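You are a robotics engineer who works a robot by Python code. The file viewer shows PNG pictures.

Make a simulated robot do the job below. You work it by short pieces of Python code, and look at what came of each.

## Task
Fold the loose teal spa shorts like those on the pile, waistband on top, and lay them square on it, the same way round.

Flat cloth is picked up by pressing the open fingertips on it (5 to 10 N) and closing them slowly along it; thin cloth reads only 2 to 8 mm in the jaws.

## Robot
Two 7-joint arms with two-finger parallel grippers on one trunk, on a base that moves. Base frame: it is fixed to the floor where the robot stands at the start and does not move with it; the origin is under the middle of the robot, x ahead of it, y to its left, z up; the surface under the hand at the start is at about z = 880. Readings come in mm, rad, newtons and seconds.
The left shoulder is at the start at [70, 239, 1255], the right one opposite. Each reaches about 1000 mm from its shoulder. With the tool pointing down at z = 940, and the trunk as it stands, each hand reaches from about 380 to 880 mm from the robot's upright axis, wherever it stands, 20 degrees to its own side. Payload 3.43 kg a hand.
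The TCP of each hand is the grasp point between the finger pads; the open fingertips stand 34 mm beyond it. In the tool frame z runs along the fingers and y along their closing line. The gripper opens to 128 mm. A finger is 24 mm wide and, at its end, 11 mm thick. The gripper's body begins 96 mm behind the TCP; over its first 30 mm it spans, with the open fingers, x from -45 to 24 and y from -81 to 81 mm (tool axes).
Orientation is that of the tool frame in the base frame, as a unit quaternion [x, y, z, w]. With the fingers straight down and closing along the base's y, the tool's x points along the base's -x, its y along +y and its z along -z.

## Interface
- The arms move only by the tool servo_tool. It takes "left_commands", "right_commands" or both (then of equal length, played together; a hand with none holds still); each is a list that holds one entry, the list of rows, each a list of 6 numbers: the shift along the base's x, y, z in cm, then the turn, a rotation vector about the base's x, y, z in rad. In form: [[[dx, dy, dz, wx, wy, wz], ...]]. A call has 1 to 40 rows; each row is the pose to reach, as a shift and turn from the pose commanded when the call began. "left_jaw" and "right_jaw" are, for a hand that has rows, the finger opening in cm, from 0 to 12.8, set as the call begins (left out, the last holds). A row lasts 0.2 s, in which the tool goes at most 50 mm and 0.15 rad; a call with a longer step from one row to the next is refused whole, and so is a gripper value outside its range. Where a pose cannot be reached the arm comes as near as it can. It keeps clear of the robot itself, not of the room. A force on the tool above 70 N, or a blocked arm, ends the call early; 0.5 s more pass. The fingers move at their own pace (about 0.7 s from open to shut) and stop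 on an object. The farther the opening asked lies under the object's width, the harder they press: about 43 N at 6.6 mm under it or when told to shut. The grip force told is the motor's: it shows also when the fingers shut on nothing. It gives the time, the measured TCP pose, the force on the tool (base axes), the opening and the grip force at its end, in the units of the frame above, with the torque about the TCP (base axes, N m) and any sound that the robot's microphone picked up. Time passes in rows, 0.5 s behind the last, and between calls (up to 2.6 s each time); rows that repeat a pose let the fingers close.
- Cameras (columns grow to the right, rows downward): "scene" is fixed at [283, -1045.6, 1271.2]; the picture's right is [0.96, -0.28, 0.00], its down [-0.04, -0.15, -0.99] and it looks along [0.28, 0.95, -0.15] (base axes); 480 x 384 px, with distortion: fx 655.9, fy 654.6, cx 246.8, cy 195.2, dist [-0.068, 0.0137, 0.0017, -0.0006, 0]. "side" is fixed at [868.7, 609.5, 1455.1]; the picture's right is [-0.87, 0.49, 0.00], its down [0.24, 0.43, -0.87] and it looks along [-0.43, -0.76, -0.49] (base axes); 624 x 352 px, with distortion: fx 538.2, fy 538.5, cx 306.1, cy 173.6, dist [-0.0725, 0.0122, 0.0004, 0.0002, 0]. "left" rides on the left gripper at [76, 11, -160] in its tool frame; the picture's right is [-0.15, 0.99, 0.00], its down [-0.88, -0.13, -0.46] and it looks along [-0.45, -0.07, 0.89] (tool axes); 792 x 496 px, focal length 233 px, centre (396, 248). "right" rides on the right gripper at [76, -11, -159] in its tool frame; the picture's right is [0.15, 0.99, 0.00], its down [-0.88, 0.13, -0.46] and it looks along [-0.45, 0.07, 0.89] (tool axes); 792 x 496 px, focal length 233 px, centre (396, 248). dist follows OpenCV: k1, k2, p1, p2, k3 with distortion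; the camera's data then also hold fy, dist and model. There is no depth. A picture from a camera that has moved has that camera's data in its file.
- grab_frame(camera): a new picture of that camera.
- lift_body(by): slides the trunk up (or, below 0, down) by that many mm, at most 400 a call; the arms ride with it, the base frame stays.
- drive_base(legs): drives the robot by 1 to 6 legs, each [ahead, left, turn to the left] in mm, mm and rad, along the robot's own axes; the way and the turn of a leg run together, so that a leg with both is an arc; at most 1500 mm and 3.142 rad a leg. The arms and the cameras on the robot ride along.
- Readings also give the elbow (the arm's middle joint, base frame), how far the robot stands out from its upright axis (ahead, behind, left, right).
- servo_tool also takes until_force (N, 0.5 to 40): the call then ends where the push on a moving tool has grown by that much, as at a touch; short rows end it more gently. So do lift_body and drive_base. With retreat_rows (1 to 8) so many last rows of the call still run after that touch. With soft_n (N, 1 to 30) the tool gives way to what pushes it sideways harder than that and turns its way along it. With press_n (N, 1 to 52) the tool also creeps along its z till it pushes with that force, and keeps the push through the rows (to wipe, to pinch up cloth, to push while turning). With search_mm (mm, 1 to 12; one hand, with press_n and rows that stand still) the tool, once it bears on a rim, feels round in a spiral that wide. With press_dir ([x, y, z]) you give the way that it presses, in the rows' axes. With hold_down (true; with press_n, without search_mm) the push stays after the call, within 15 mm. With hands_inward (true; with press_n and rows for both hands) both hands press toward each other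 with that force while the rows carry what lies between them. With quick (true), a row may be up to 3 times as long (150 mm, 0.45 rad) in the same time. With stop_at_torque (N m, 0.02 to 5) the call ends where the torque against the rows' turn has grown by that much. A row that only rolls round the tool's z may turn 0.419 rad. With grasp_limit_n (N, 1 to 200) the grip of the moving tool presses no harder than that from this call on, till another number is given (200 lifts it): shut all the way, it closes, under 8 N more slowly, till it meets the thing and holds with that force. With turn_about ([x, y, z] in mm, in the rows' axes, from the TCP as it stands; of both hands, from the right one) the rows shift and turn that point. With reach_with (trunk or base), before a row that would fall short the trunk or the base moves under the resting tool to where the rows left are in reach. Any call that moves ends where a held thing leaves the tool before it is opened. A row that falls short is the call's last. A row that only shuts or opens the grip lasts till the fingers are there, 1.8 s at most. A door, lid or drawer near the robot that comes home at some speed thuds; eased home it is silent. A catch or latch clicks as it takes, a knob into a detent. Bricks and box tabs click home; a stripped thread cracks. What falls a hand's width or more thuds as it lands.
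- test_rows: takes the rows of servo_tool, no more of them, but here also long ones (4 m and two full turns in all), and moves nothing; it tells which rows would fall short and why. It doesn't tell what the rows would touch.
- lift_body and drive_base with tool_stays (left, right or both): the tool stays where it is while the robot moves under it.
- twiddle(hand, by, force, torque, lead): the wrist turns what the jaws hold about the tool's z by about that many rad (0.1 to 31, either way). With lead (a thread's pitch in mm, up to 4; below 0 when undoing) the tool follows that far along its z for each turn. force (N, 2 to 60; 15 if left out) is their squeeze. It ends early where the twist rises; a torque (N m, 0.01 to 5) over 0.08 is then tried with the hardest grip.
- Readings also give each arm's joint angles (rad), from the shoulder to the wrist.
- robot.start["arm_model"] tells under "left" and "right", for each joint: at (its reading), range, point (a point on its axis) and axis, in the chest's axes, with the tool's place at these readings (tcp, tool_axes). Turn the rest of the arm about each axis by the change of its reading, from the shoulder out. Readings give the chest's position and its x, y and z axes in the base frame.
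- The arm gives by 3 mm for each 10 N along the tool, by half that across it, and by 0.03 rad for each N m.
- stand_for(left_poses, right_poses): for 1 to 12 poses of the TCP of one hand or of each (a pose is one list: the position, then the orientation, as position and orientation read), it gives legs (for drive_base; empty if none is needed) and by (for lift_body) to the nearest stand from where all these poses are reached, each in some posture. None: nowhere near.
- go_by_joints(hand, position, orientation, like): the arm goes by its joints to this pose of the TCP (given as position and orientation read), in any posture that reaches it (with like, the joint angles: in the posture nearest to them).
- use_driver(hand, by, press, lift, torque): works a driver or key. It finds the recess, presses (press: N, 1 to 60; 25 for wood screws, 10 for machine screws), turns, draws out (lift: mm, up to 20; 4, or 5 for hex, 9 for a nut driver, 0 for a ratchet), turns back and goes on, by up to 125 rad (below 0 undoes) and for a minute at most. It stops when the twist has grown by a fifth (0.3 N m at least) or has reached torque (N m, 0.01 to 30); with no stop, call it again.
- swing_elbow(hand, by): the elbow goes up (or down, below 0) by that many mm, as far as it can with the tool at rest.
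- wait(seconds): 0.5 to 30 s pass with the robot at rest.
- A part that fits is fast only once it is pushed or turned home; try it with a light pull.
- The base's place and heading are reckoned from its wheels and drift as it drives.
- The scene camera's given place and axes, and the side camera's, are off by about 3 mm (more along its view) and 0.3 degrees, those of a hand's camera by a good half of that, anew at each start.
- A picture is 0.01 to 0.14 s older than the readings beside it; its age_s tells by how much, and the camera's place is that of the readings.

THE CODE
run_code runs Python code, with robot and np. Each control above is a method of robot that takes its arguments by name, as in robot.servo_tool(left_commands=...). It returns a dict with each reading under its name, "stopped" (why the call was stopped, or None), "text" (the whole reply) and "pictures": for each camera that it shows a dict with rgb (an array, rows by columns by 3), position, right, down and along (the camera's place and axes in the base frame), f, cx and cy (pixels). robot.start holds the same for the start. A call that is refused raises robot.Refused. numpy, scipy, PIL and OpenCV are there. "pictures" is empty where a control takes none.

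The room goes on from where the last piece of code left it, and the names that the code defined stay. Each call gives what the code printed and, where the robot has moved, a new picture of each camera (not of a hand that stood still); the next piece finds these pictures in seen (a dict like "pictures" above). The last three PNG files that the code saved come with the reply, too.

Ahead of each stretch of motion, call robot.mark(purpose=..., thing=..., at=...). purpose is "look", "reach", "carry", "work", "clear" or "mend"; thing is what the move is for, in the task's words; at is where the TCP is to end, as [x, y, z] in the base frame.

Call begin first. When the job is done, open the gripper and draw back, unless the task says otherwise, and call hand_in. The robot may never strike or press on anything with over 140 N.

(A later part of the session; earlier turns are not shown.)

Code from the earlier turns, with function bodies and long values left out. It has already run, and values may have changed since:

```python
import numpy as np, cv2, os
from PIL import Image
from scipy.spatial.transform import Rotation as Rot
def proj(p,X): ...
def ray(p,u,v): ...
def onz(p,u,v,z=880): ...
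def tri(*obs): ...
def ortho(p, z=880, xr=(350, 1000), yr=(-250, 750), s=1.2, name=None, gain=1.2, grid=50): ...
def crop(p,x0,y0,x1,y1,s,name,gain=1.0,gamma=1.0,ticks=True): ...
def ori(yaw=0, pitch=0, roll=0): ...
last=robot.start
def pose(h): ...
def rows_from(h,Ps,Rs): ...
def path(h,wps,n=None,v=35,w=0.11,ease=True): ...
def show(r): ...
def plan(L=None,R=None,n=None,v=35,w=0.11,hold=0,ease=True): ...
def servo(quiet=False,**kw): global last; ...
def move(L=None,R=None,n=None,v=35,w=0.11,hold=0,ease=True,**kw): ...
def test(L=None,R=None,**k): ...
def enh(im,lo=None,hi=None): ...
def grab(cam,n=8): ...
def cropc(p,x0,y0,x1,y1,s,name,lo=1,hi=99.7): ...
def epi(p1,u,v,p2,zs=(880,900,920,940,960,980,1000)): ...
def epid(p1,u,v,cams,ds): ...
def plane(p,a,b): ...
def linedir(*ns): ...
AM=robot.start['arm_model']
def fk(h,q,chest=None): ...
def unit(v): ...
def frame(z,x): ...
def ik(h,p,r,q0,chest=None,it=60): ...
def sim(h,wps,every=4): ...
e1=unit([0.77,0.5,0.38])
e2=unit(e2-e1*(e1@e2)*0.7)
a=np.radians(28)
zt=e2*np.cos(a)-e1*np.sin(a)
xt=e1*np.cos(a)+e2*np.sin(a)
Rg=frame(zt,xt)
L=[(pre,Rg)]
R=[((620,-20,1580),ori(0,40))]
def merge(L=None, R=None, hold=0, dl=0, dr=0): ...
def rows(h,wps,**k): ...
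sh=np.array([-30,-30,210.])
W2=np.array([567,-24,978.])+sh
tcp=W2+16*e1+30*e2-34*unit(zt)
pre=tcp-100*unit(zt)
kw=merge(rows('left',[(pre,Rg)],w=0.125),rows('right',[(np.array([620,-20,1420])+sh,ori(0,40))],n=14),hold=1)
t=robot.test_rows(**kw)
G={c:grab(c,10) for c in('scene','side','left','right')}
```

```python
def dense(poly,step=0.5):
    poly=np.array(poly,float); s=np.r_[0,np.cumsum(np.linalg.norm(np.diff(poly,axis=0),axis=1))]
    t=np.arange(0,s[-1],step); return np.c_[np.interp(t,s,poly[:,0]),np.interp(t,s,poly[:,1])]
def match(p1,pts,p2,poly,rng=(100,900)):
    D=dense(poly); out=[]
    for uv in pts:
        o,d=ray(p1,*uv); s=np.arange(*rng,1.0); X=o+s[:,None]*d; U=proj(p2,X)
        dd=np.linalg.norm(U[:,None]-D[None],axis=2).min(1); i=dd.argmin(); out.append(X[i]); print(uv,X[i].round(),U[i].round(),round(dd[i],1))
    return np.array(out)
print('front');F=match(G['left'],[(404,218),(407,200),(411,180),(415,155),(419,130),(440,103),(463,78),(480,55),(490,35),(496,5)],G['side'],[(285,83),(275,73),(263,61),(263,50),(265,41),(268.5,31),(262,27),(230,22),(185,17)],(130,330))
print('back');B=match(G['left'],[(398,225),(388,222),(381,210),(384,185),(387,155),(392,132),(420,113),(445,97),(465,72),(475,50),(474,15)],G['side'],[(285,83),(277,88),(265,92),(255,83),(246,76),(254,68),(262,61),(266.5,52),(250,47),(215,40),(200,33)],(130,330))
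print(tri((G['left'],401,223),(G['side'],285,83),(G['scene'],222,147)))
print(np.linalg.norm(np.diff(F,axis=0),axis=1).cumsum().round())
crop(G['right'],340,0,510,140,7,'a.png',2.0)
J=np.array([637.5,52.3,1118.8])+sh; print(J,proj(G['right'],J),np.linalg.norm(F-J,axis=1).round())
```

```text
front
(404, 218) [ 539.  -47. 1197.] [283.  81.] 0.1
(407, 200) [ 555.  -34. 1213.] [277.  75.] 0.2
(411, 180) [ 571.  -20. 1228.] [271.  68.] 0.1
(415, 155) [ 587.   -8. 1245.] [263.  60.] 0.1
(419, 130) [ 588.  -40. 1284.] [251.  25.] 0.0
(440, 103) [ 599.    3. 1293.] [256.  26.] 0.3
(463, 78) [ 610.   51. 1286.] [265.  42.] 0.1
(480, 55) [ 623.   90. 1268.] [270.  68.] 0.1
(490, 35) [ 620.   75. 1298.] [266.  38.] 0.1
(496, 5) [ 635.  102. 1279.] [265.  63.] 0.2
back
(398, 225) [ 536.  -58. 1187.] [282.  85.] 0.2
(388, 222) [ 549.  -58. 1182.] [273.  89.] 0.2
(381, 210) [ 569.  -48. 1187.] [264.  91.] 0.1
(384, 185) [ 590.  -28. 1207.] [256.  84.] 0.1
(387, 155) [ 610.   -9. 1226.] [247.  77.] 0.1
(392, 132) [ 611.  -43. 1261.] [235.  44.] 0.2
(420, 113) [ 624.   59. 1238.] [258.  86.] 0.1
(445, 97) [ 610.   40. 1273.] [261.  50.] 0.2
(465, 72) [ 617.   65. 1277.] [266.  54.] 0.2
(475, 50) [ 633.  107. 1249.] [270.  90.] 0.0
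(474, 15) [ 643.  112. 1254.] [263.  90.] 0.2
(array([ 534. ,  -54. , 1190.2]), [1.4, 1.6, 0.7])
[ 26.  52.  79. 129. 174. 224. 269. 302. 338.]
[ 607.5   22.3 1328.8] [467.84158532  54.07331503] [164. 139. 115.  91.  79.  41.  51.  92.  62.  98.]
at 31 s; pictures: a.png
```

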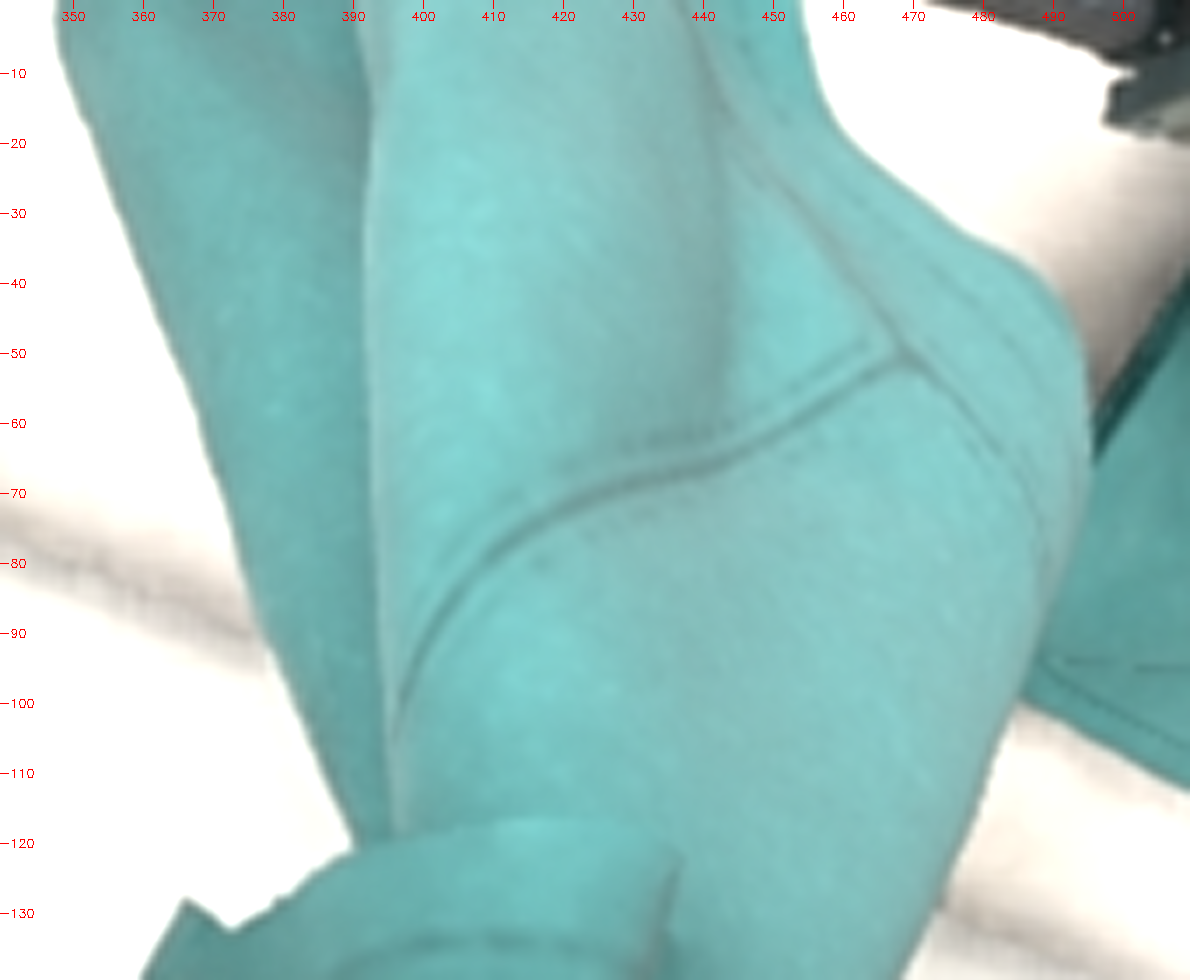

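```python
p,rr=pose('left')
for X in list(F[:4])+list(B[:5]): print(X.round(),rr.inv().apply(X-p).round())
# silhouette of the side seam
print('seam',linedir(plane(G['scene'],(222,147),(239,121)),plane(G['left'],(398,222),(398,200))))
tip=np.array([536,-57,1187.]); print(rr.inv().apply(tip-p))
```

```text
[ 539.  -47. 1197.] [-21.   7. 112.]
[ 555.  -34. 1213.] [  3.  14. 104.]
[ 571.  -20. 1228.] [27. 21. 95.]
[ 587.   -8. 1245.] [51. 27. 88.]
[ 536.  -58. 1187.] [-31.  -2. 118.]
[ 549.  -58. 1182.] [-24. -13. 114.]
[ 569.  -48. 1187.] [ -4. -18. 103.]
[ 590.  -28. 1207.] [27. -9. 90.]
[ 610.   -9. 1226.] [57.  0. 77.]
seam (array([ 0.5 , -0.24,  0.83]), array([1.407, 0.142]))
[-30.83510744  -1.37462434 117.18859397]
at 31 s; pictures: none, as the robot has not moved
```

```python
tg=p+rr.apply([-12,-2,103])
robot.mark(purpose="reach",thing="waistband corner of the shorts",at=[float(x) for x in tg])
r=move(L=[(tg,rr)],v=22,quiet=True)
r=servo(left_commands=[[[0]*6]*3],left_jaw=0)
```

```text
t 34.7 stopped None
left [554.2, -41.3, 1192.6] [0.473, -0.254, 0.229, 0.812] F [1.8, 1.3, -3.6] w 3.1 43.0 elbow [428.0, 455.0, 1153.0] q [1.295, 0.6, -1.599, 1.716, 0.504, 0.862, -1.429]
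right [590.0, -51.1, 1630.5] [0.0, 0.94, 0.001, 0.342] F [1.8, 0.5, -0.7] w 3.6 42.7 elbow [314.0, -292.0, 1605.0] q [2.525, 0.199, -1.482, 1.084, -1.41, 1.805, -2.225]
at 35 s; pictures: scene, left, side
```

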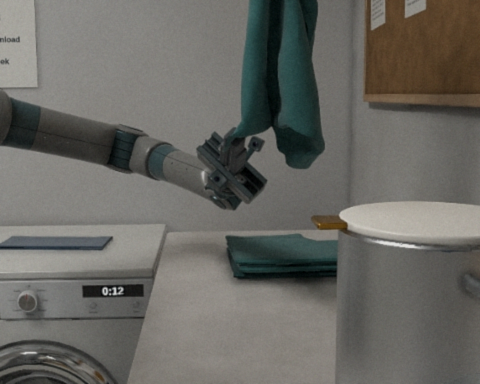

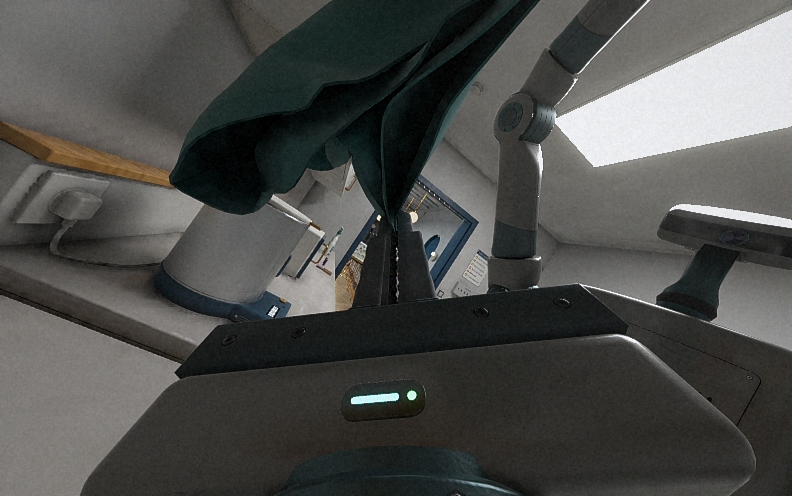

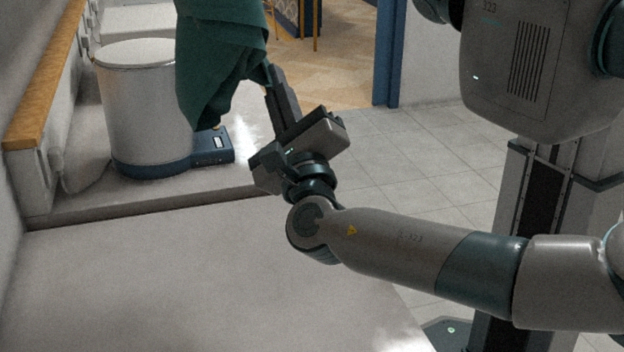

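```python
L=[((560,30,1300),frame((-0.1,-0.85,-0.5),(0.6,-0.5,0.6))),((575,80,1480),ori(105,0))]
R=[((610,-160,1560),ori(0,40)),((620,-230,1400),ori(0,40))]
sim('left',L);sim('right',R)
t=test(L,R,w=0.125)
```

```text
0 [ 554.  -36. 1198.] [ 1.34  0.62 -1.63  1.72  0.48  0.84 -1.39] 0.0 0.0 elb [ 428.  462. 1170.] wr [ 601.  178. 1110.]
4 [ 556.  -11. 1228.] [ 1.65  0.71 -1.8   1.8   0.34  0.72 -1.15] 0.0 0.0 elb [ 415.  496. 1274.] wr [ 600.  220. 1212.]
8 [ 558.   17. 1274.] [ 2.1   0.7  -2.09  1.81  0.13  0.73 -0.81] 0.0 0.0 elb [ 378.  493. 1415.] wr [ 591.  239. 1349.]
12 [ 562.   42. 1331.] [ 2.43  0.53 -2.28  1.65 -0.06  0.99 -0.58] 0.0 0.0 elb [ 336.  434. 1531.] wr [ 590.  215. 1490.]
16 [ 567.   62. 1396.] [ 2.57  0.32 -2.33  1.38 -0.21  1.36 -0.56] 0.0 0.0 elb [ 313.  354. 1591.] wr [ 590.  161. 1609.]
20 [ 573.   76. 1456.] [ 2.62  0.15 -2.35  1.12 -0.35  1.67 -0.65] 0.0 0.0 elb [ 303.  280. 1614.] wr [ 580.  103. 1690.]
22 [ 575.   80. 1480.] [ 2.63  0.08 -2.36  1.01 -0.41  1.78 -0.71] 0.0 0.0 elb [ 301.  251. 1617.] wr [ 575.   80. 1716.]
0 [ 594.  -71. 1623.] [ 2.51  0.24 -1.49  1.13 -1.42  1.79 -2.23] 0.0 0.0 elb [ 320. -310. 1598.] wr [ 442.  -71. 1803.]
4 [ 610. -163. 1557.] [ 2.43  0.49 -1.51  1.43 -1.45  1.73 -2.19] 0.0 0.0 elb [ 326. -413. 1553.] wr [ 459. -163. 1737.]
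8 [ 619. -220. 1448.] [ 2.31  0.71 -1.55  1.75 -1.53  1.61 -2.1 ] 0.0 0.0 elb [ 326. -493. 1489.] wr [ 467. -220. 1628.]
10 [ 620. -230. 1400.] [ 2.26  0.77 -1.57  1.86 -1.58  1.56 -2.05] 0.0 0.0 elb [ 326. -514. 1464.] wr [ 468. -230. 1581.]
every row is in reach
at 36 s; pictures: scene, side
```

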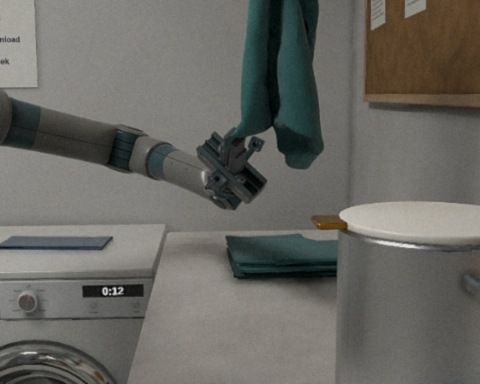

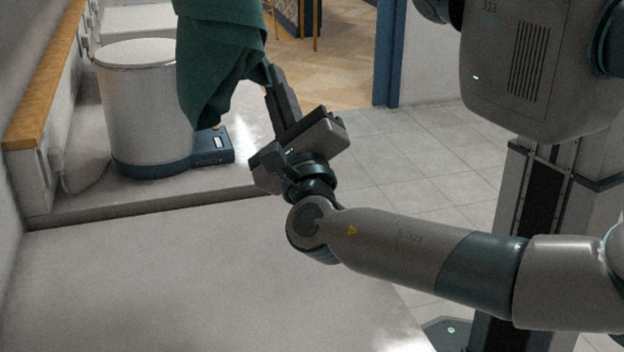

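```python
L=[((540,35,1300),frame((-0.1,-0.85,-0.5),(0.6,-0.5,0.6))),((575,70,1500),ori(105,0))]
R=[((610,-150,1540),ori(0,40)),((620,-210,1340),ori(0,35))]
kw=merge(rows('left',L,w=0.125),rows('right',R,n=18))
robot.mark(purpose="work",thing="loose teal spa shorts",at=[575,70,1500])
r=servo(**kw)
```

```text
t 40.8 stopped None
left [575.4, 66.7, 1500.2] [0.793, -0.609, -0.002, 0.0] F [-0.2, 0.1, -1.6] w 3.1 43.3 elbow [318.0, 252.0, 1605.0] q [2.567, 0.093, -2.161, 0.918, -0.552, 1.895, -0.625]
right [620.0, -212.6, 1339.6] [-0.001, 0.955, 0.0, 0.297] F [1.8, 0.0, 0.6] w 3.6 42.8 elbow [343.0, -508.0, 1450.0] q [2.196, 0.75, -1.602, 1.92, -1.566, 1.548, -1.976]
at 41 s; pictures: scene, right, left, side
```

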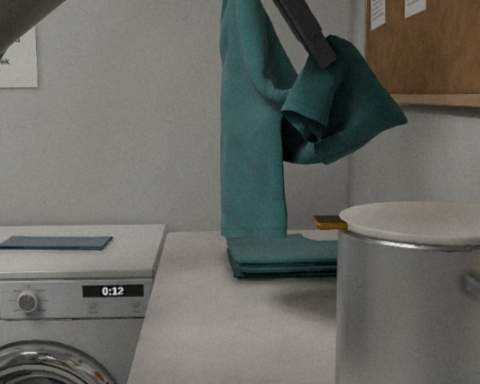

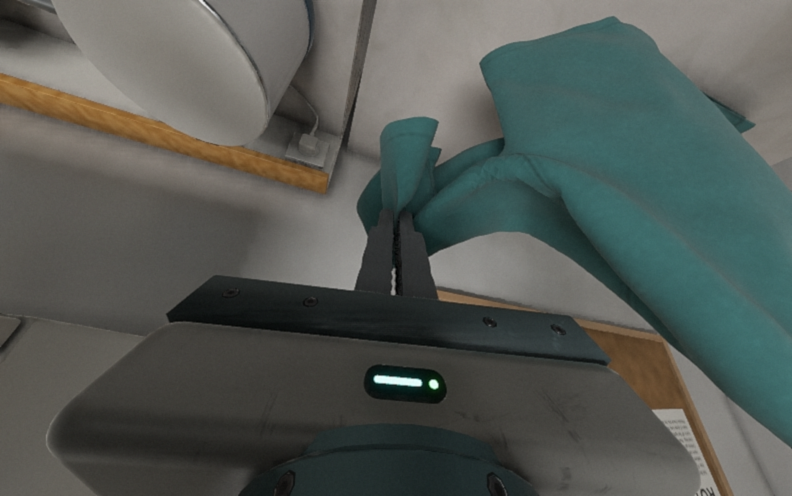

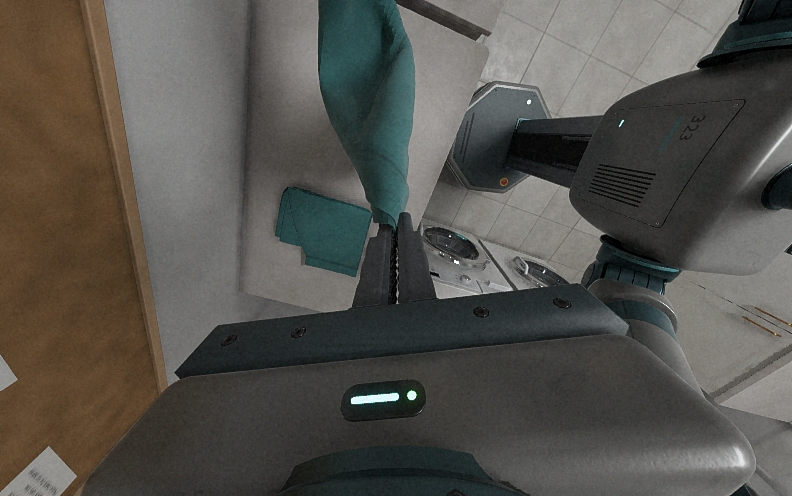

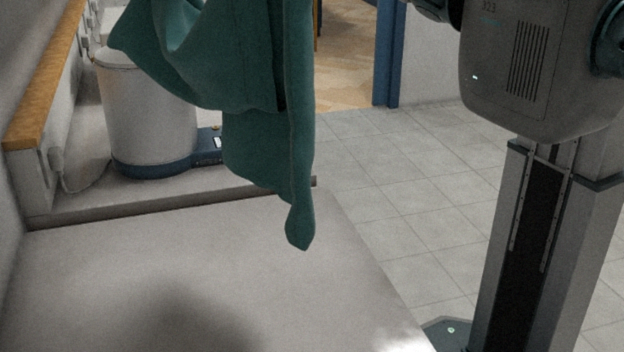

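```python
L=[((630,30,1580),ori(35,50))]
R=[((560,-260,1350),ori(15,35)),((500,-250,1290),ori(45,45))]
kw=merge(rows('left',L,w=0.12),rows('right',R,n=12),dr=3,hold=2)
t=robot.test_rows(**kw);print(t['text']); sim('left',L,6)
if 'every row' in t['text']:
    robot.mark(purpose="work",thing="loose teal spa shorts",at=[630,30,1580])
    r=servo(**kw,right_jaw=8.0)
```

```text
every row is in reach
0 [ 578.   65. 1503.] [ 2.55  0.06 -2.16  0.87 -0.58  1.92 -0.69] 0.0 0.0 elb [ 324.  237. 1602.] wr [ 575.   57. 1739.]
6 [ 597.   52. 1532.] [ 2.56 -0.09 -2.17  0.74 -0.85  1.98 -1.19] 0.0 0.0 elb [ 317.  172. 1601.] wr [ 552.  -18. 1752.]
12 [ 619.   37. 1564.] [ 2.65 -0.12 -2.16  0.88 -1.1   1.79 -1.62] 0.0 0.0 elb [ 287.  158. 1618.] wr [ 505.  -68. 1742.]
16 [ 630.   30. 1580.] [ 2.69 -0.09 -2.14  1.01 -1.21  1.66 -1.78] 0.0 0.0 elb [ 271.  170. 1629.] wr [ 482.  -74. 1732.]
t 47.6 stopped None
left [629.5, 33.4, 1580.3] [-0.271, 0.865, 0.125, 0.404] F [0.7, -1.0, -4.2] w 3.1 43.5 elbow [263.0, 177.0, 1634.0] q [2.714, -0.082, -2.157, 1.04, -1.19, 1.641, -1.777]
right [499.6, -246.2, 1290.2] [-0.352, 0.853, 0.148, 0.355] F [1.2, -0.2, 2.1] w 80.2 0.1 elbow [219.0, -635.0, 1334.0] q [2.03, 1.243, -1.421, 2.279, -1.328, 1.155, -2.779]
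at 48 s; pictures: scene, right, left, side
```

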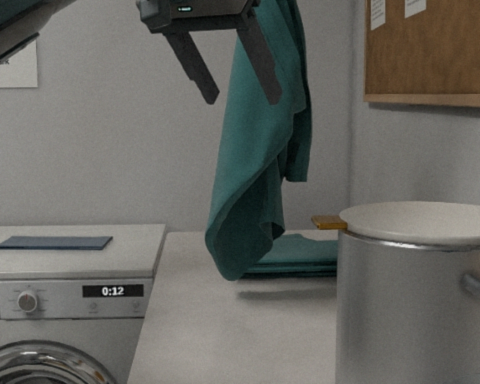

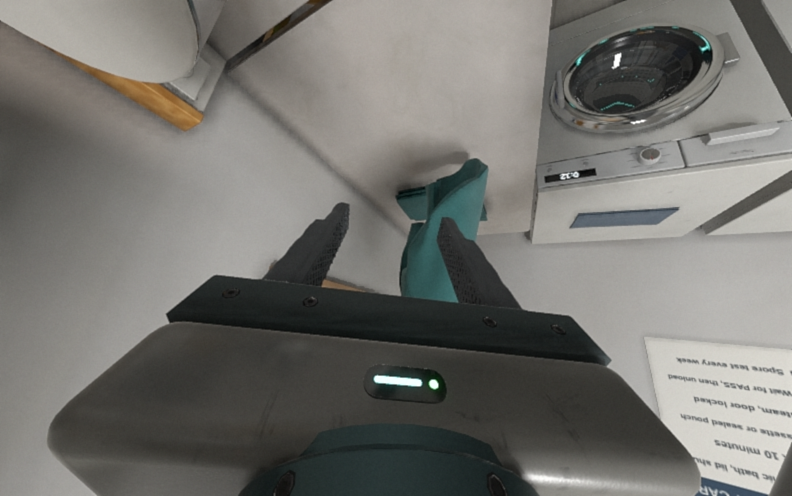

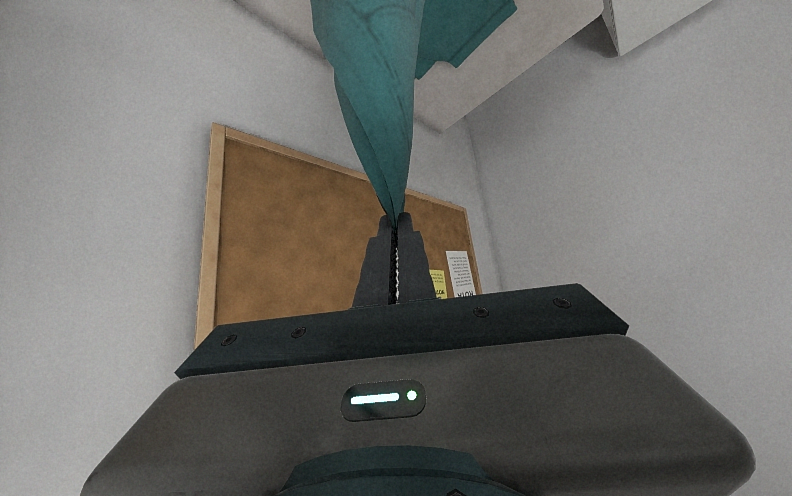

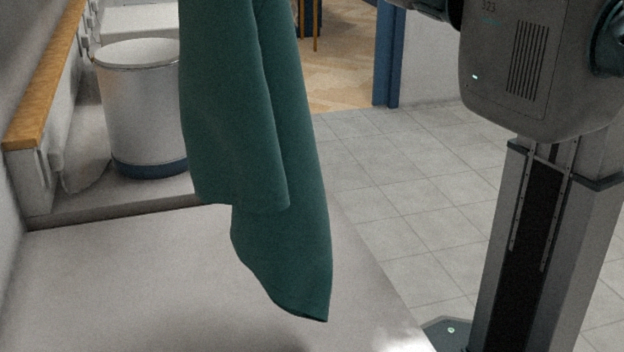

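```python
G={c:grab(c,10) for c in('scene','side','left','right')}
G={c:grab(c,10) for c in('scene','side','left','right')}
crop(G['scene'],190,0,330,295,4,'a.png',2.4,0.9)
crop(G['side'],165,0,345,330,3.5,'b.png',3.0,0.9)
a=crop(G['left'],300,0,440,230,4,None,2.4,0.9);b=crop(G['right'],385,145,505,310,6,None,2.4,0.9)
Image.fromarray(np.hstack([a,b[:920]])).save('c.png')
```

```text
at 61 s; pictures: a.png, b.png, c.png
```

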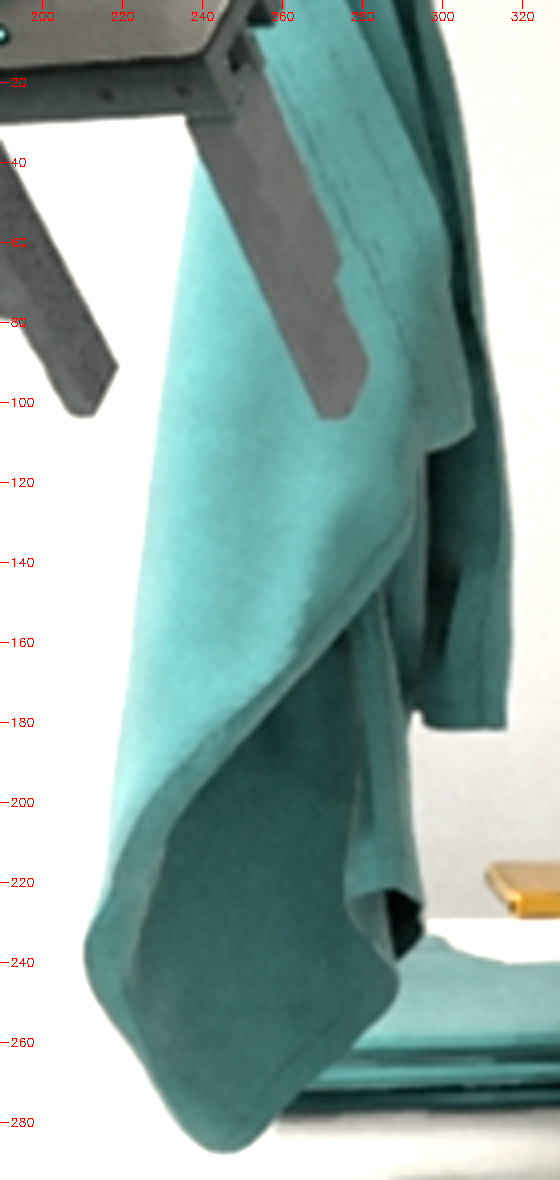

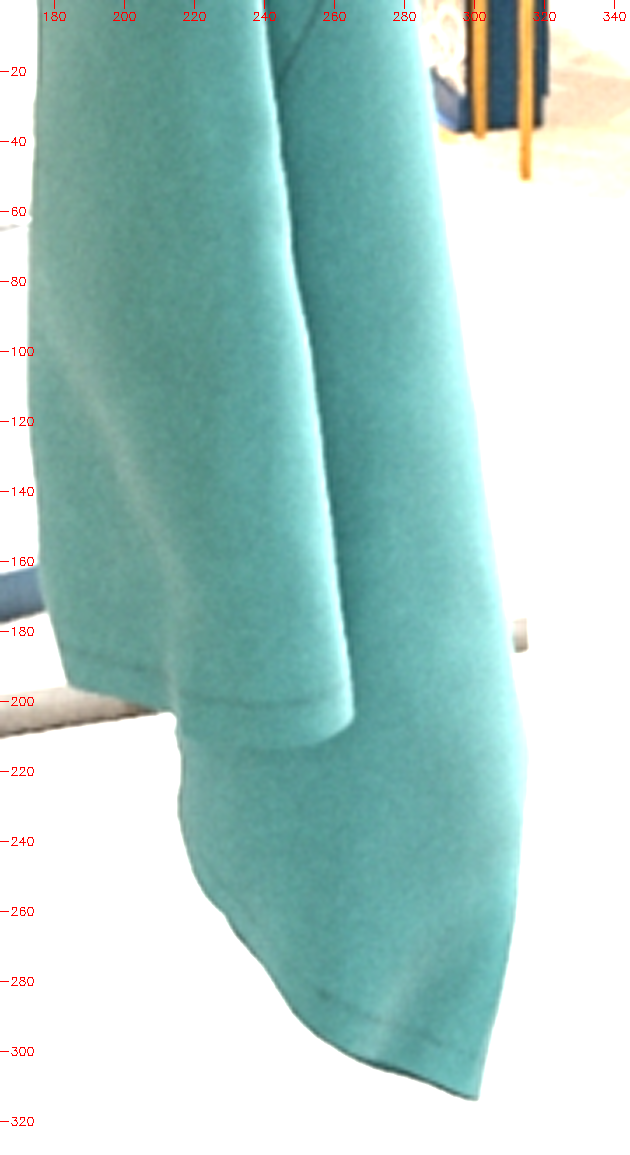

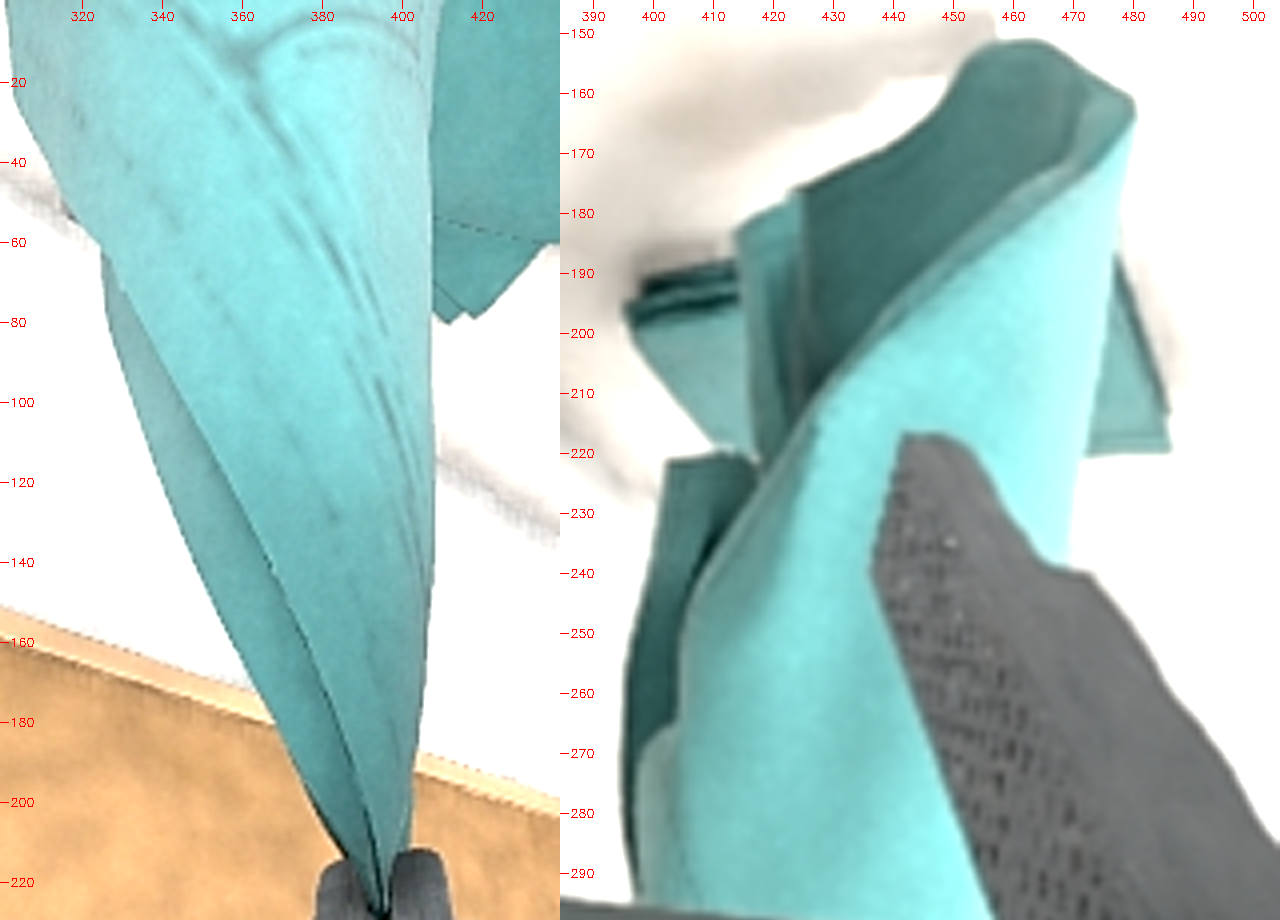

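```python
cropc(G['scene'],245,0,325,190,6,'a.png',1)
cropc(G['right'],385,200,445,305,10,'b.png',1)
print('W1',tri((G['scene'],307.5,106),(G['right'],397.5,271)))
print('band foot',tri((G['scene'],296,112),(G['right'],404,265)))
print('center',tri((G['left'],362,18),(G['scene'],252,20)))
epid(G['left'],362,18,['scene','right'],range(200,330,20))
print('edge');epid(G['left'],302,22,['scene','right'],range(220,420,25))
print('O1',tri((G['scene'],246,287),(G['side'],301,313),(G['right'],463,151)))
print(G['right']['position'])
```

```text
W1 (array([ 688.5,  -18.8, 1249.5]), [2.9, 2.9])
band foot (array([ 664.7,  -29. , 1240.7]), [2.1, 2.1])
center (array([ 606.7,   14.3, 1394.7]), [3.3, 3.3])
[ 577.   -4. 1456.] {'scene': [239.0, -21.0], 'right': [447.0, 405.0]}
[5.860e+02 1.000e+00 1.439e+03] {'scene': [244.0, -10.0], 'right': [443.0, 390.0]}
[ 595.    6. 1422.] {'scene': [249.0, 2.0], 'right': [440.0, 376.0]}
[ 605.   11. 1405.] {'scene': [253.0, 13.0], 'right': [437.0, 364.0]}
[ 614.   16. 1388.] {'scene': [258.0, 24.0], 'right': [434.0, 352.0]}
[ 623.   21. 1371.] {'scene': [262.0, 34.0], 'right': [431.0, 341.0]}
[ 633.   26. 1354.] {'scene': [267.0, 45.0], 'right': [429.0, 330.0]}
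edge
[ 603.  -35. 1442.] {'scene': [261.0, -15.0], 'right': [421.0, 393.0]}
[ 617.  -32. 1421.] {'scene': [268.0, -1.0], 'right': [416.0, 375.0]}
[ 630.  -30. 1400.] {'scene': [276.0, 13.0], 'right': [411.0, 359.0]}
[ 644.  -28. 1379.] {'scene': [284.0, 27.0], 'right': [406.0, 344.0]}
[ 657.  -26. 1358.] {'scene': [291.0, 40.0], 'right': [402.0, 330.0]}
[ 671.  -23. 1337.] {'scene': [298.0, 54.0], 'right': [398.0, 318.0]}
[ 685.  -21. 1317.] {'scene': [305.0, 67.0], 'right': [394.0, 306.0]}
[ 698.  -19. 1296.] {'scene': [312.0, 80.0], 'right': [391.0, 295.0]}
O1 (array([606.1, 101.8, 907.5]), [12.8, 11.6, 5.6])
[ 389.7 -372.5 1347.7]
at 61 s; pictures: a.png, b.png
```

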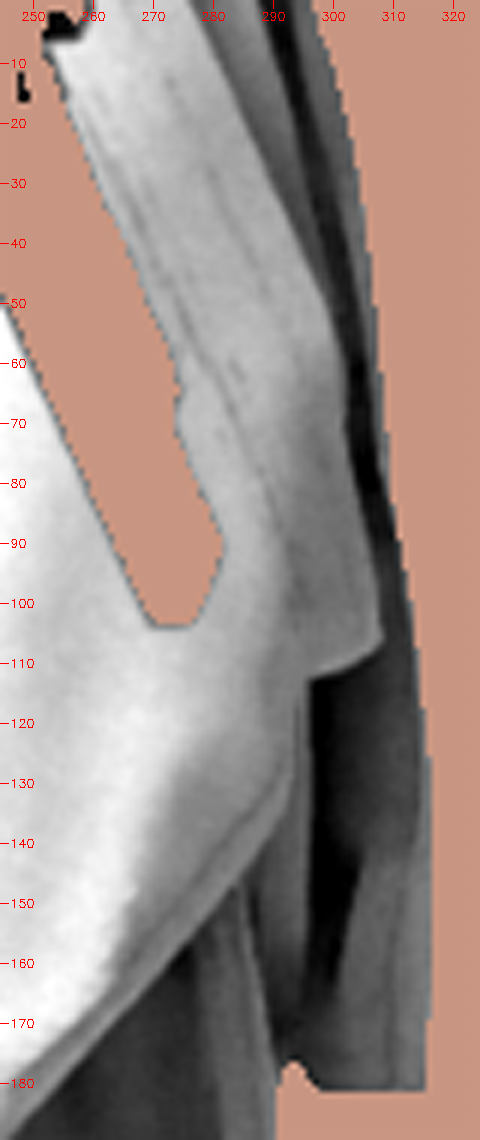

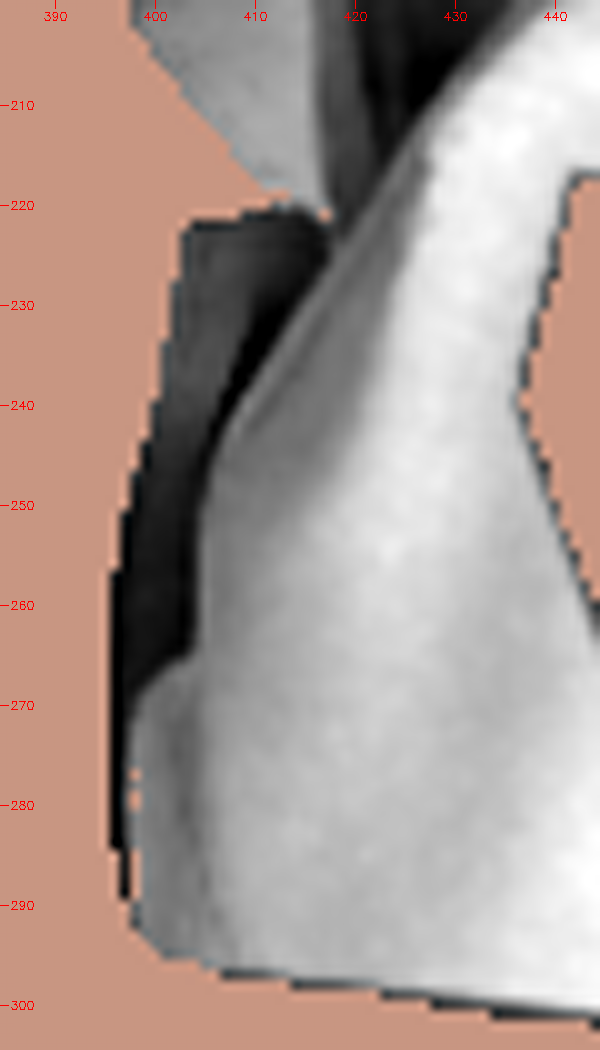

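```python
def tipto(tip,r): return np.array(tip,float)-34*r.apply([0,0,1])
Rl=ori(-50,50); L=[(tipto((620,70,1565),Rl),Rl)]
h=np.radians(112); Rr=frame((np.cos(h),np.sin(h),-0.1),(0,0,1))
W1=np.array([557,26,1257.])
R=[((560,-230,1290),frame((0.45,0.75,-0.5),(-0.9,0.3,0))),(W1-150*Rr.apply([0,0,1])+[0,0,10],Rr)]
sim('left',L,4);sim('right',R,4)
t=test(L,R,w=0.125)
```

```text
0 [ 628.   36. 1581.] [ 2.71 -0.05 -2.14  1.08 -1.2   1.6  -1.8 ] 0.0 0.0 elb [ 262.  187. 1636.] wr [ 474.  -58. 1732.]
4 [ 623.   48. 1582.] [ 2.74  0.14 -2.05  1.3  -1.23  1.4  -1.96] 0.0 0.0 elb [ 250.  269. 1644.] wr [ 446.    9. 1734.]
8 [ 615.   64. 1584.] [ 2.69  0.36 -1.92  1.44 -1.21  1.24 -2.28] 0.0 0.0 elb [ 258.  360. 1622.] wr [ 438.   97. 1735.]
12 [ 608.   79. 1586.] [ 2.57  0.52 -1.76  1.44 -1.08  1.18 -2.71] 0.0 0.0 elb [ 283.  421. 1580.] wr [ 457.  178. 1737.]
16 [ 603.   90. 1587.] [ 2.37  0.57 -1.47  1.36 -1.05  1.32 -3.  ] 0.0 0.0 elb [ 330.  442. 1529.] wr [ 487.  228. 1739.]
0 [ 502. -246. 1290.] [ 2.02  1.24 -1.43  2.25 -1.32  1.14 -2.75] 0.0 0.0 elb [ 222. -636. 1332.] wr [ 386. -368. 1456.]
4 [ 517. -245. 1290.] [ 1.99  1.24 -1.44  2.19 -1.25  1.09 -2.58] 0.0 0.0 elb [ 224. -636. 1327.] wr [ 409. -381. 1450.]
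8 [ 533. -241. 1290.] [ 1.95  1.24 -1.47  2.13 -1.18  1.   -2.35] 0.0 0.0 elb [ 227. -636. 1321.] wr [ 432. -394. 1438.]
12 [ 551. -234. 1290.] [ 1.92  1.24 -1.49  2.1  -1.13  0.88 -2.05] 0.0 0.0 elb [ 228. -637. 1314.] wr [ 449. -404. 1419.]
16 [ 567. -224. 1290.] [ 1.89  1.18 -1.51  1.98 -0.95  0.89 -1.87] 0.0 0.0 elb [ 251. -626. 1316.] wr [ 489. -409. 1415.]
20 [ 583. -202. 1288.] [ 1.84  1.04 -1.52  1.75 -0.66  1.08 -1.81] 0.0 0.0 elb [ 303. -596. 1320.] wr [ 566. -403. 1411.]
24 [ 596. -171. 1286.] [ 1.77  0.91 -1.53  1.56 -0.43  1.22 -1.7 ] 0.0 0.0 elb [ 352. -560. 1312.] wr [ 631. -384. 1383.]
28 [ 606. -139. 1284.] [ 1.7   0.8  -1.54  1.43 -0.24  1.3  -1.57] 0.0 0.0 elb [ 388. -527. 1296.] wr [ 676. -357. 1343.]
32 [ 613. -112. 1282.] [ 1.63  0.72 -1.54  1.35 -0.09  1.33 -1.46] 0.0 0.0 elb [ 411. -501. 1277.] wr [ 701. -330. 1305.]
every row is in reach
at 61 s; pictures: scene, side
```

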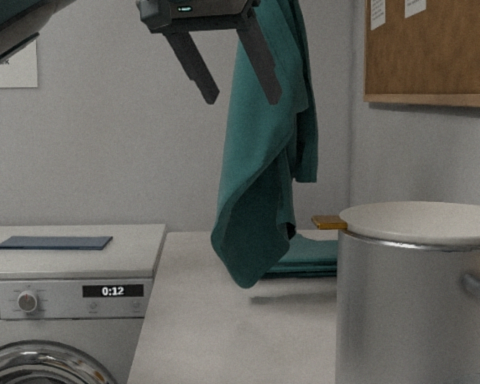

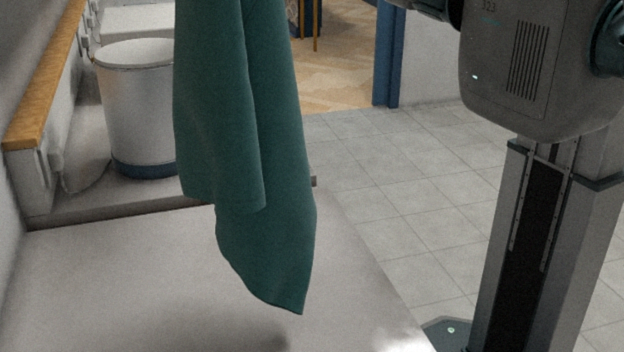

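```python
Rl=ori(-45,50); L=[(tipto((620,70,1568),Rl),Rl)]
h=np.radians(115); Rr=frame((np.cos(h),np.sin(h),-0.1),(0,0,1))
W1=np.array([561,21,1260.])
R=[(W1-150*Rr.apply([0,0,1])+[0,0,5],Rr)]
print((Rr*pose('right')[1].inv()).magnitude());sim('right',R,5)
kw=plan(L,R,w=0.125,hold=2)
t=robot.test_rows(**kw);print(t['text'])
q=last['right_joint angles']
for p_,r_ in zip(*path('right',R)): q,*_=ik('right',p_,r_,q)
if 'every row' in t['text'] and abs(q[6]+1.4)<0.6:
    robot.mark(purpose="reach",thing="other waistband corner of the shorts",at=[float(x) for x in R[-1][0]])
    r=servo(**kw)
```

```text
2.6450978158587004
0 [ 502. -243. 1290.] [ 2.03  1.21 -1.43  2.24 -1.31  1.17 -2.75] 0.0 0.0 elb [ 229. -632. 1338.] wr [ 390. -361. 1461.]
5 [ 521. -224. 1288.] [ 2.03  1.06 -1.48  2.04 -1.12  1.3  -2.57] 0.0 0.0 elb [ 279. -601. 1362.] wr [ 458. -341. 1484.]
10 [ 544. -199. 1287.] [ 1.99  0.91 -1.54  1.77 -0.87  1.43 -2.38] 0.0 0.0 elb [ 332. -560. 1373.] wr [ 551. -328. 1484.]
15 [ 570. -172. 1284.] [ 1.91  0.78 -1.6   1.49 -0.59  1.53 -2.16] 0.0 0.0 elb [ 378. -519. 1364.] wr [ 641. -325. 1450.]
20 [ 594. -146. 1282.] [ 1.82  0.69 -1.64  1.3  -0.32  1.57 -1.9 ] 0.0 0.0 elb [ 409. -491. 1337.] wr [ 701. -328. 1389.]
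25 [ 615. -124. 1281.] [ 1.73  0.67 -1.66  1.24 -0.1   1.5  -1.65] 0.0 0.0 elb [ 421. -482. 1309.] wr [ 722. -328. 1329.]
28 [ 624. -114. 1280.] [ 1.7   0.67 -1.67  1.25 -0.    1.44 -1.55] 0.0 0.0 elb [ 423. -482. 1296.] wr [ 723. -327. 1303.]
every row is in reach
t 64.6 stopped stopped in row 16 (right hand): the arm was blocked; the commanded pose is now the measured one
left [614.4, 62.8, 1584.4] [0.055, 0.905, -0.025, 0.421] F [0.5, 0.4, -4.0] w 3.1 43.0 elbow [262.0, 356.0, 1621.0] q [2.683, 0.346, -1.871, 1.438, -1.265, 1.311, -2.196]
right [564.2, -176.4, 1285.1] [0.048, 0.931, 0.326, -0.159] F [0.8, -0.2, 0.5] w 80.2 0.0 elbow [369.0, -526.0, 1369.0] q [1.936, 0.808, -1.58, 1.553, -0.639, 1.518, -2.19]
at 65 s; pictures: scene, right, left, side
```

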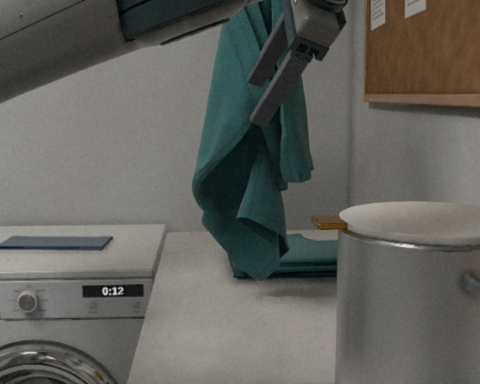

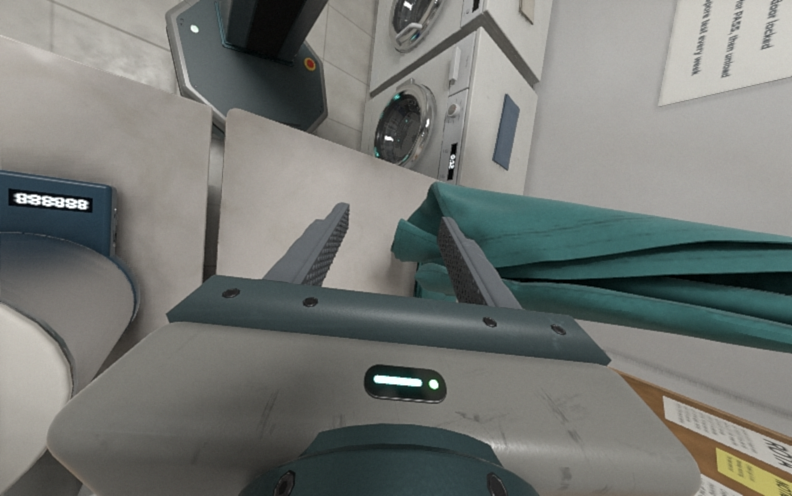

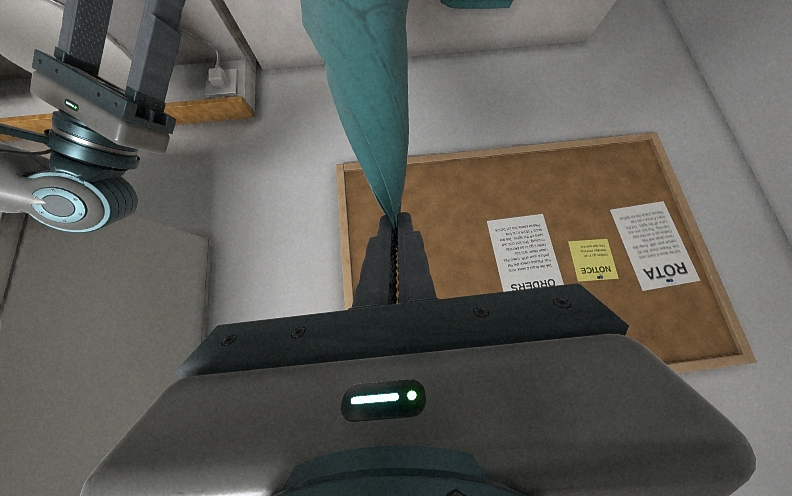

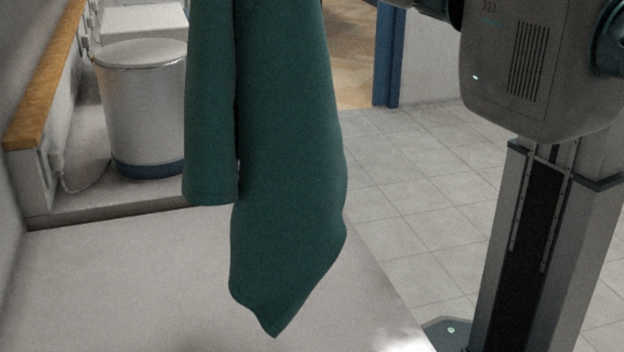

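```python
print(last['text'])
print(sorted(os.listdir('pics'))[-12:], len(os.listdir('pics')))
G0=G
G={c:grab(c,6) for c in('scene','side','left','right')}
crop(G['left'],0,0,280,496,2.5,'a.png',1.8,0.9)
_,_,pts,ax=fk('right',last['right_joint angles']);print(pts.round(),ax.round(2))
```

```text
time_s: 64.6
left_position: [614.4, 62.8, 1584.4]
left_orientation: [0.055, 0.905, -0.025, 0.421]
left_force: [0.5, 0.4, -4.0]
left_ft_torque: [-0.06, -0.12, 0.07]
left_gripper_width: 3.1
left_gripper_force: 43.0
left_joint angles: [2.683, 0.346, -1.871, 1.438, -1.265, 1.311, -2.196]
left_elbow: [262.0, 356.0, 1621.0]
right_position: [564.2, -176.4, 1285.1]
right_orientation: [0.048, 0.931, 0.326, -0.159]
right_force: [0.8, -0.2, 0.5]
right_ft_torque: [-0.07, 0.04, 0.08]
right_gripper_width: 80.2
right_gripper_force: 0.0
right_joint angles: [1.936, 0.808, -1.58, 1.553, -0.639, 1.518, -2.19]
right_elbow: [369.0, -526.0, 1369.0]
left joints allow a turn about the tool's z of: [0.698, -5.411]
right joints allow a turn about the tool's z of: [5.76, -1.047]
the right forearm leant on something, up to 18 N
trunk travel left (down, up): [-735.0, 205.0]
robot x, y, heading: [1.3, 3.4, -0.0]
stands out: [690.0, 300.0, 440.0, 600.0]
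chest position: [4.7, -0.8, 1254.3]
chest axes: [[1.0, 0.0004, -0.0037], [-0.0004, 1.0, 0.0007], [0.0037, -0.0007, 1.0]]
stops so far: 1
stopped in row 16 (right hand): the arm was blocked; the commanded pose is now the measured one
['372_scene.json', '372_scene.png', '372_side.json', '372_side.png', '375_left.json', '375_left.png', '375_right.json', '375_right.png', '375_scene.json', '375_scene.png', '375_side.json', '375_side.png'] 800
[[  70. -164. 1255.]
 [  70. -240. 1254.]
 [ 153. -333. 1286.]
 [ 369. -528. 1368.]
 [ 463. -479. 1404.]
 [ 621. -323. 1462.]
 [ 607. -289. 1421.]] [[ 0.   -1.   -0.  ]
 [ 0.36  0.   -0.93]
 [ 0.65 -0.72  0.25]
 [-0.35  0.01  0.94]
 [ 0.69  0.68  0.25]
 [-0.66  0.44  0.61]
 [-0.26  0.62 -0.74]]
at 69 s; pictures: a.png
```

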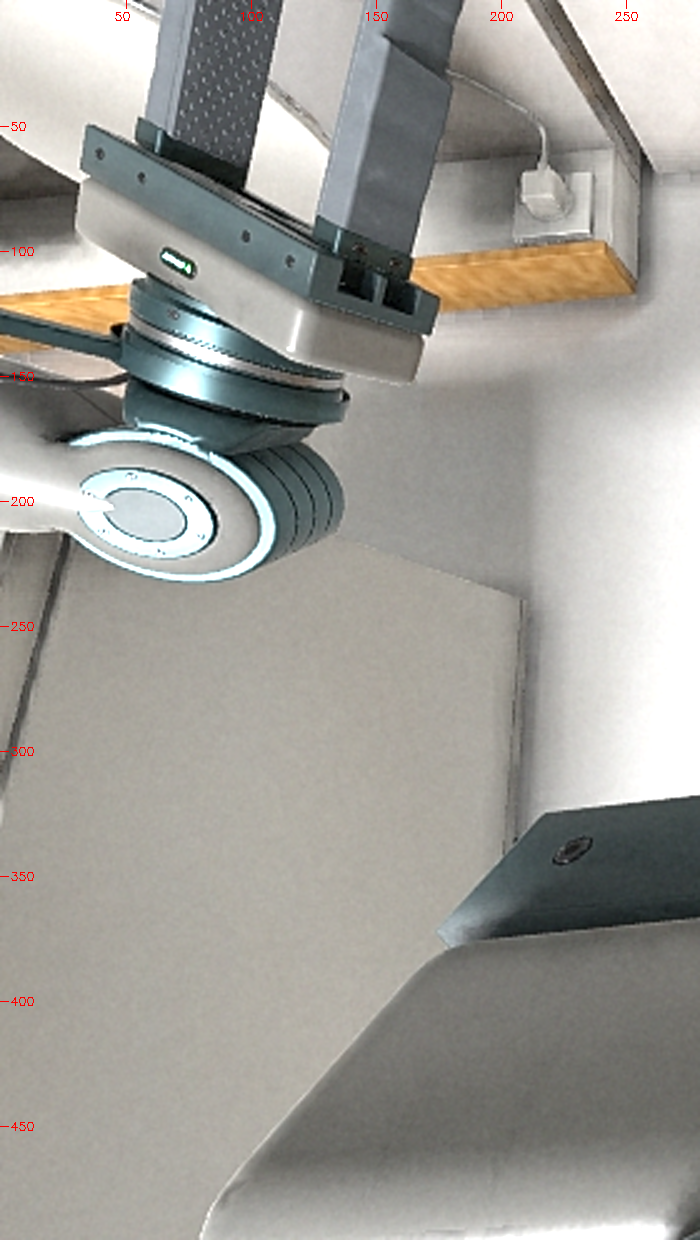

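```python
import json,glob
fs=sorted(glob.glob('pics/*_right.json'),key=lambda s:int(os.path.basename(s).split('_')[0]))
seenpos=[]
def load(f):
    d=json.load(open(f)); d['rgb']=np.array(Image.open(f[:-5]+'.png').convert('RGB')); return d
for f in fs:
    d=json.load(open(f)); k=tuple(np.round(np.array(d['position'])/10))
    if k not in seenpos: seenpos.append(k); print(f,d['position'],list(d.keys()) if len(seenpos)==1 else '')
```

```text
pics/000_right.json [525.1, -291.5, 1358.0] ['position', 'right', 'down', 'along', 'f', 'cx', 'cy', 'age_s']
pics/005_right.json [568.2, -30.7, 1220.1] 
pics/096_right.json [591.7, -14.2, 1120.7] 
pics/099_right.json [458.9, -30.3, 1492.2] 
pics/200_right.json [429.4, -61.7, 1702.7] 
pics/287_right.json [466.6, -223.7, 1427.4] 
pics/290_right.json [389.7, -372.7, 1347.6] 
pics/375_right.json [532.4, -285.5, 1420.5]
at 69 s; pictures: none, as the robot has not moved
```

```python
A1=load('pics/099_right.json');A2=load('pics/200_right.json');A3=load('pics/287_right.json')
c,_=tri((A1,125,270),(A2,201,188),(G['left'],208,239));print('back low corner',c,_)
def dw(X): X=np.asarray(X,float); return np.array([0.9806*X[0]-0.196*X[1],0.196*X[0]+0.9806*X[1],*X[2:]]).round()
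def xy(d,w,z): return np.array([0.9806*d+0.196*w,-0.196*d+0.9806*w,z])
print(dw(c))
f=onz(A2,85,22,c[2]);print('front low corner',f,dw(f)); f=onz(A3,20,318,c[2]);print(f,dw(f))
print(tri((A2,85,22),(A3,20,318)))
crop(A2,0,0,330,330,3,'a.png',1.8)
print('urn',tri((G['scene'],339,215),(G['side'],165,63)), dw(pts[5]),dw(pts[4]),dw(pts[3]))
```

```text
back low corner [ 908.4 -475.9 1416.1] [1.5, 1.4, 2.2]
[ 984. -289. 1416.]
front low corner [ 602.8765656  -403.41006757 1416.1       ] [ 670. -277. 1416.]
[ 641.91769146 -438.48281702 1416.1       ] [ 715. -304. 1416.]
(array([ 602.8, -396. , 1419.5]), [3.6, 3.6])
urn (array([ 607. , -372.4, 1139.9]), [16.4, 16.4]) [ 673. -195. 1462.] [ 548. -378. 1404.] [ 465. -445. 1368.]
at 69 s; pictures: a.png
```

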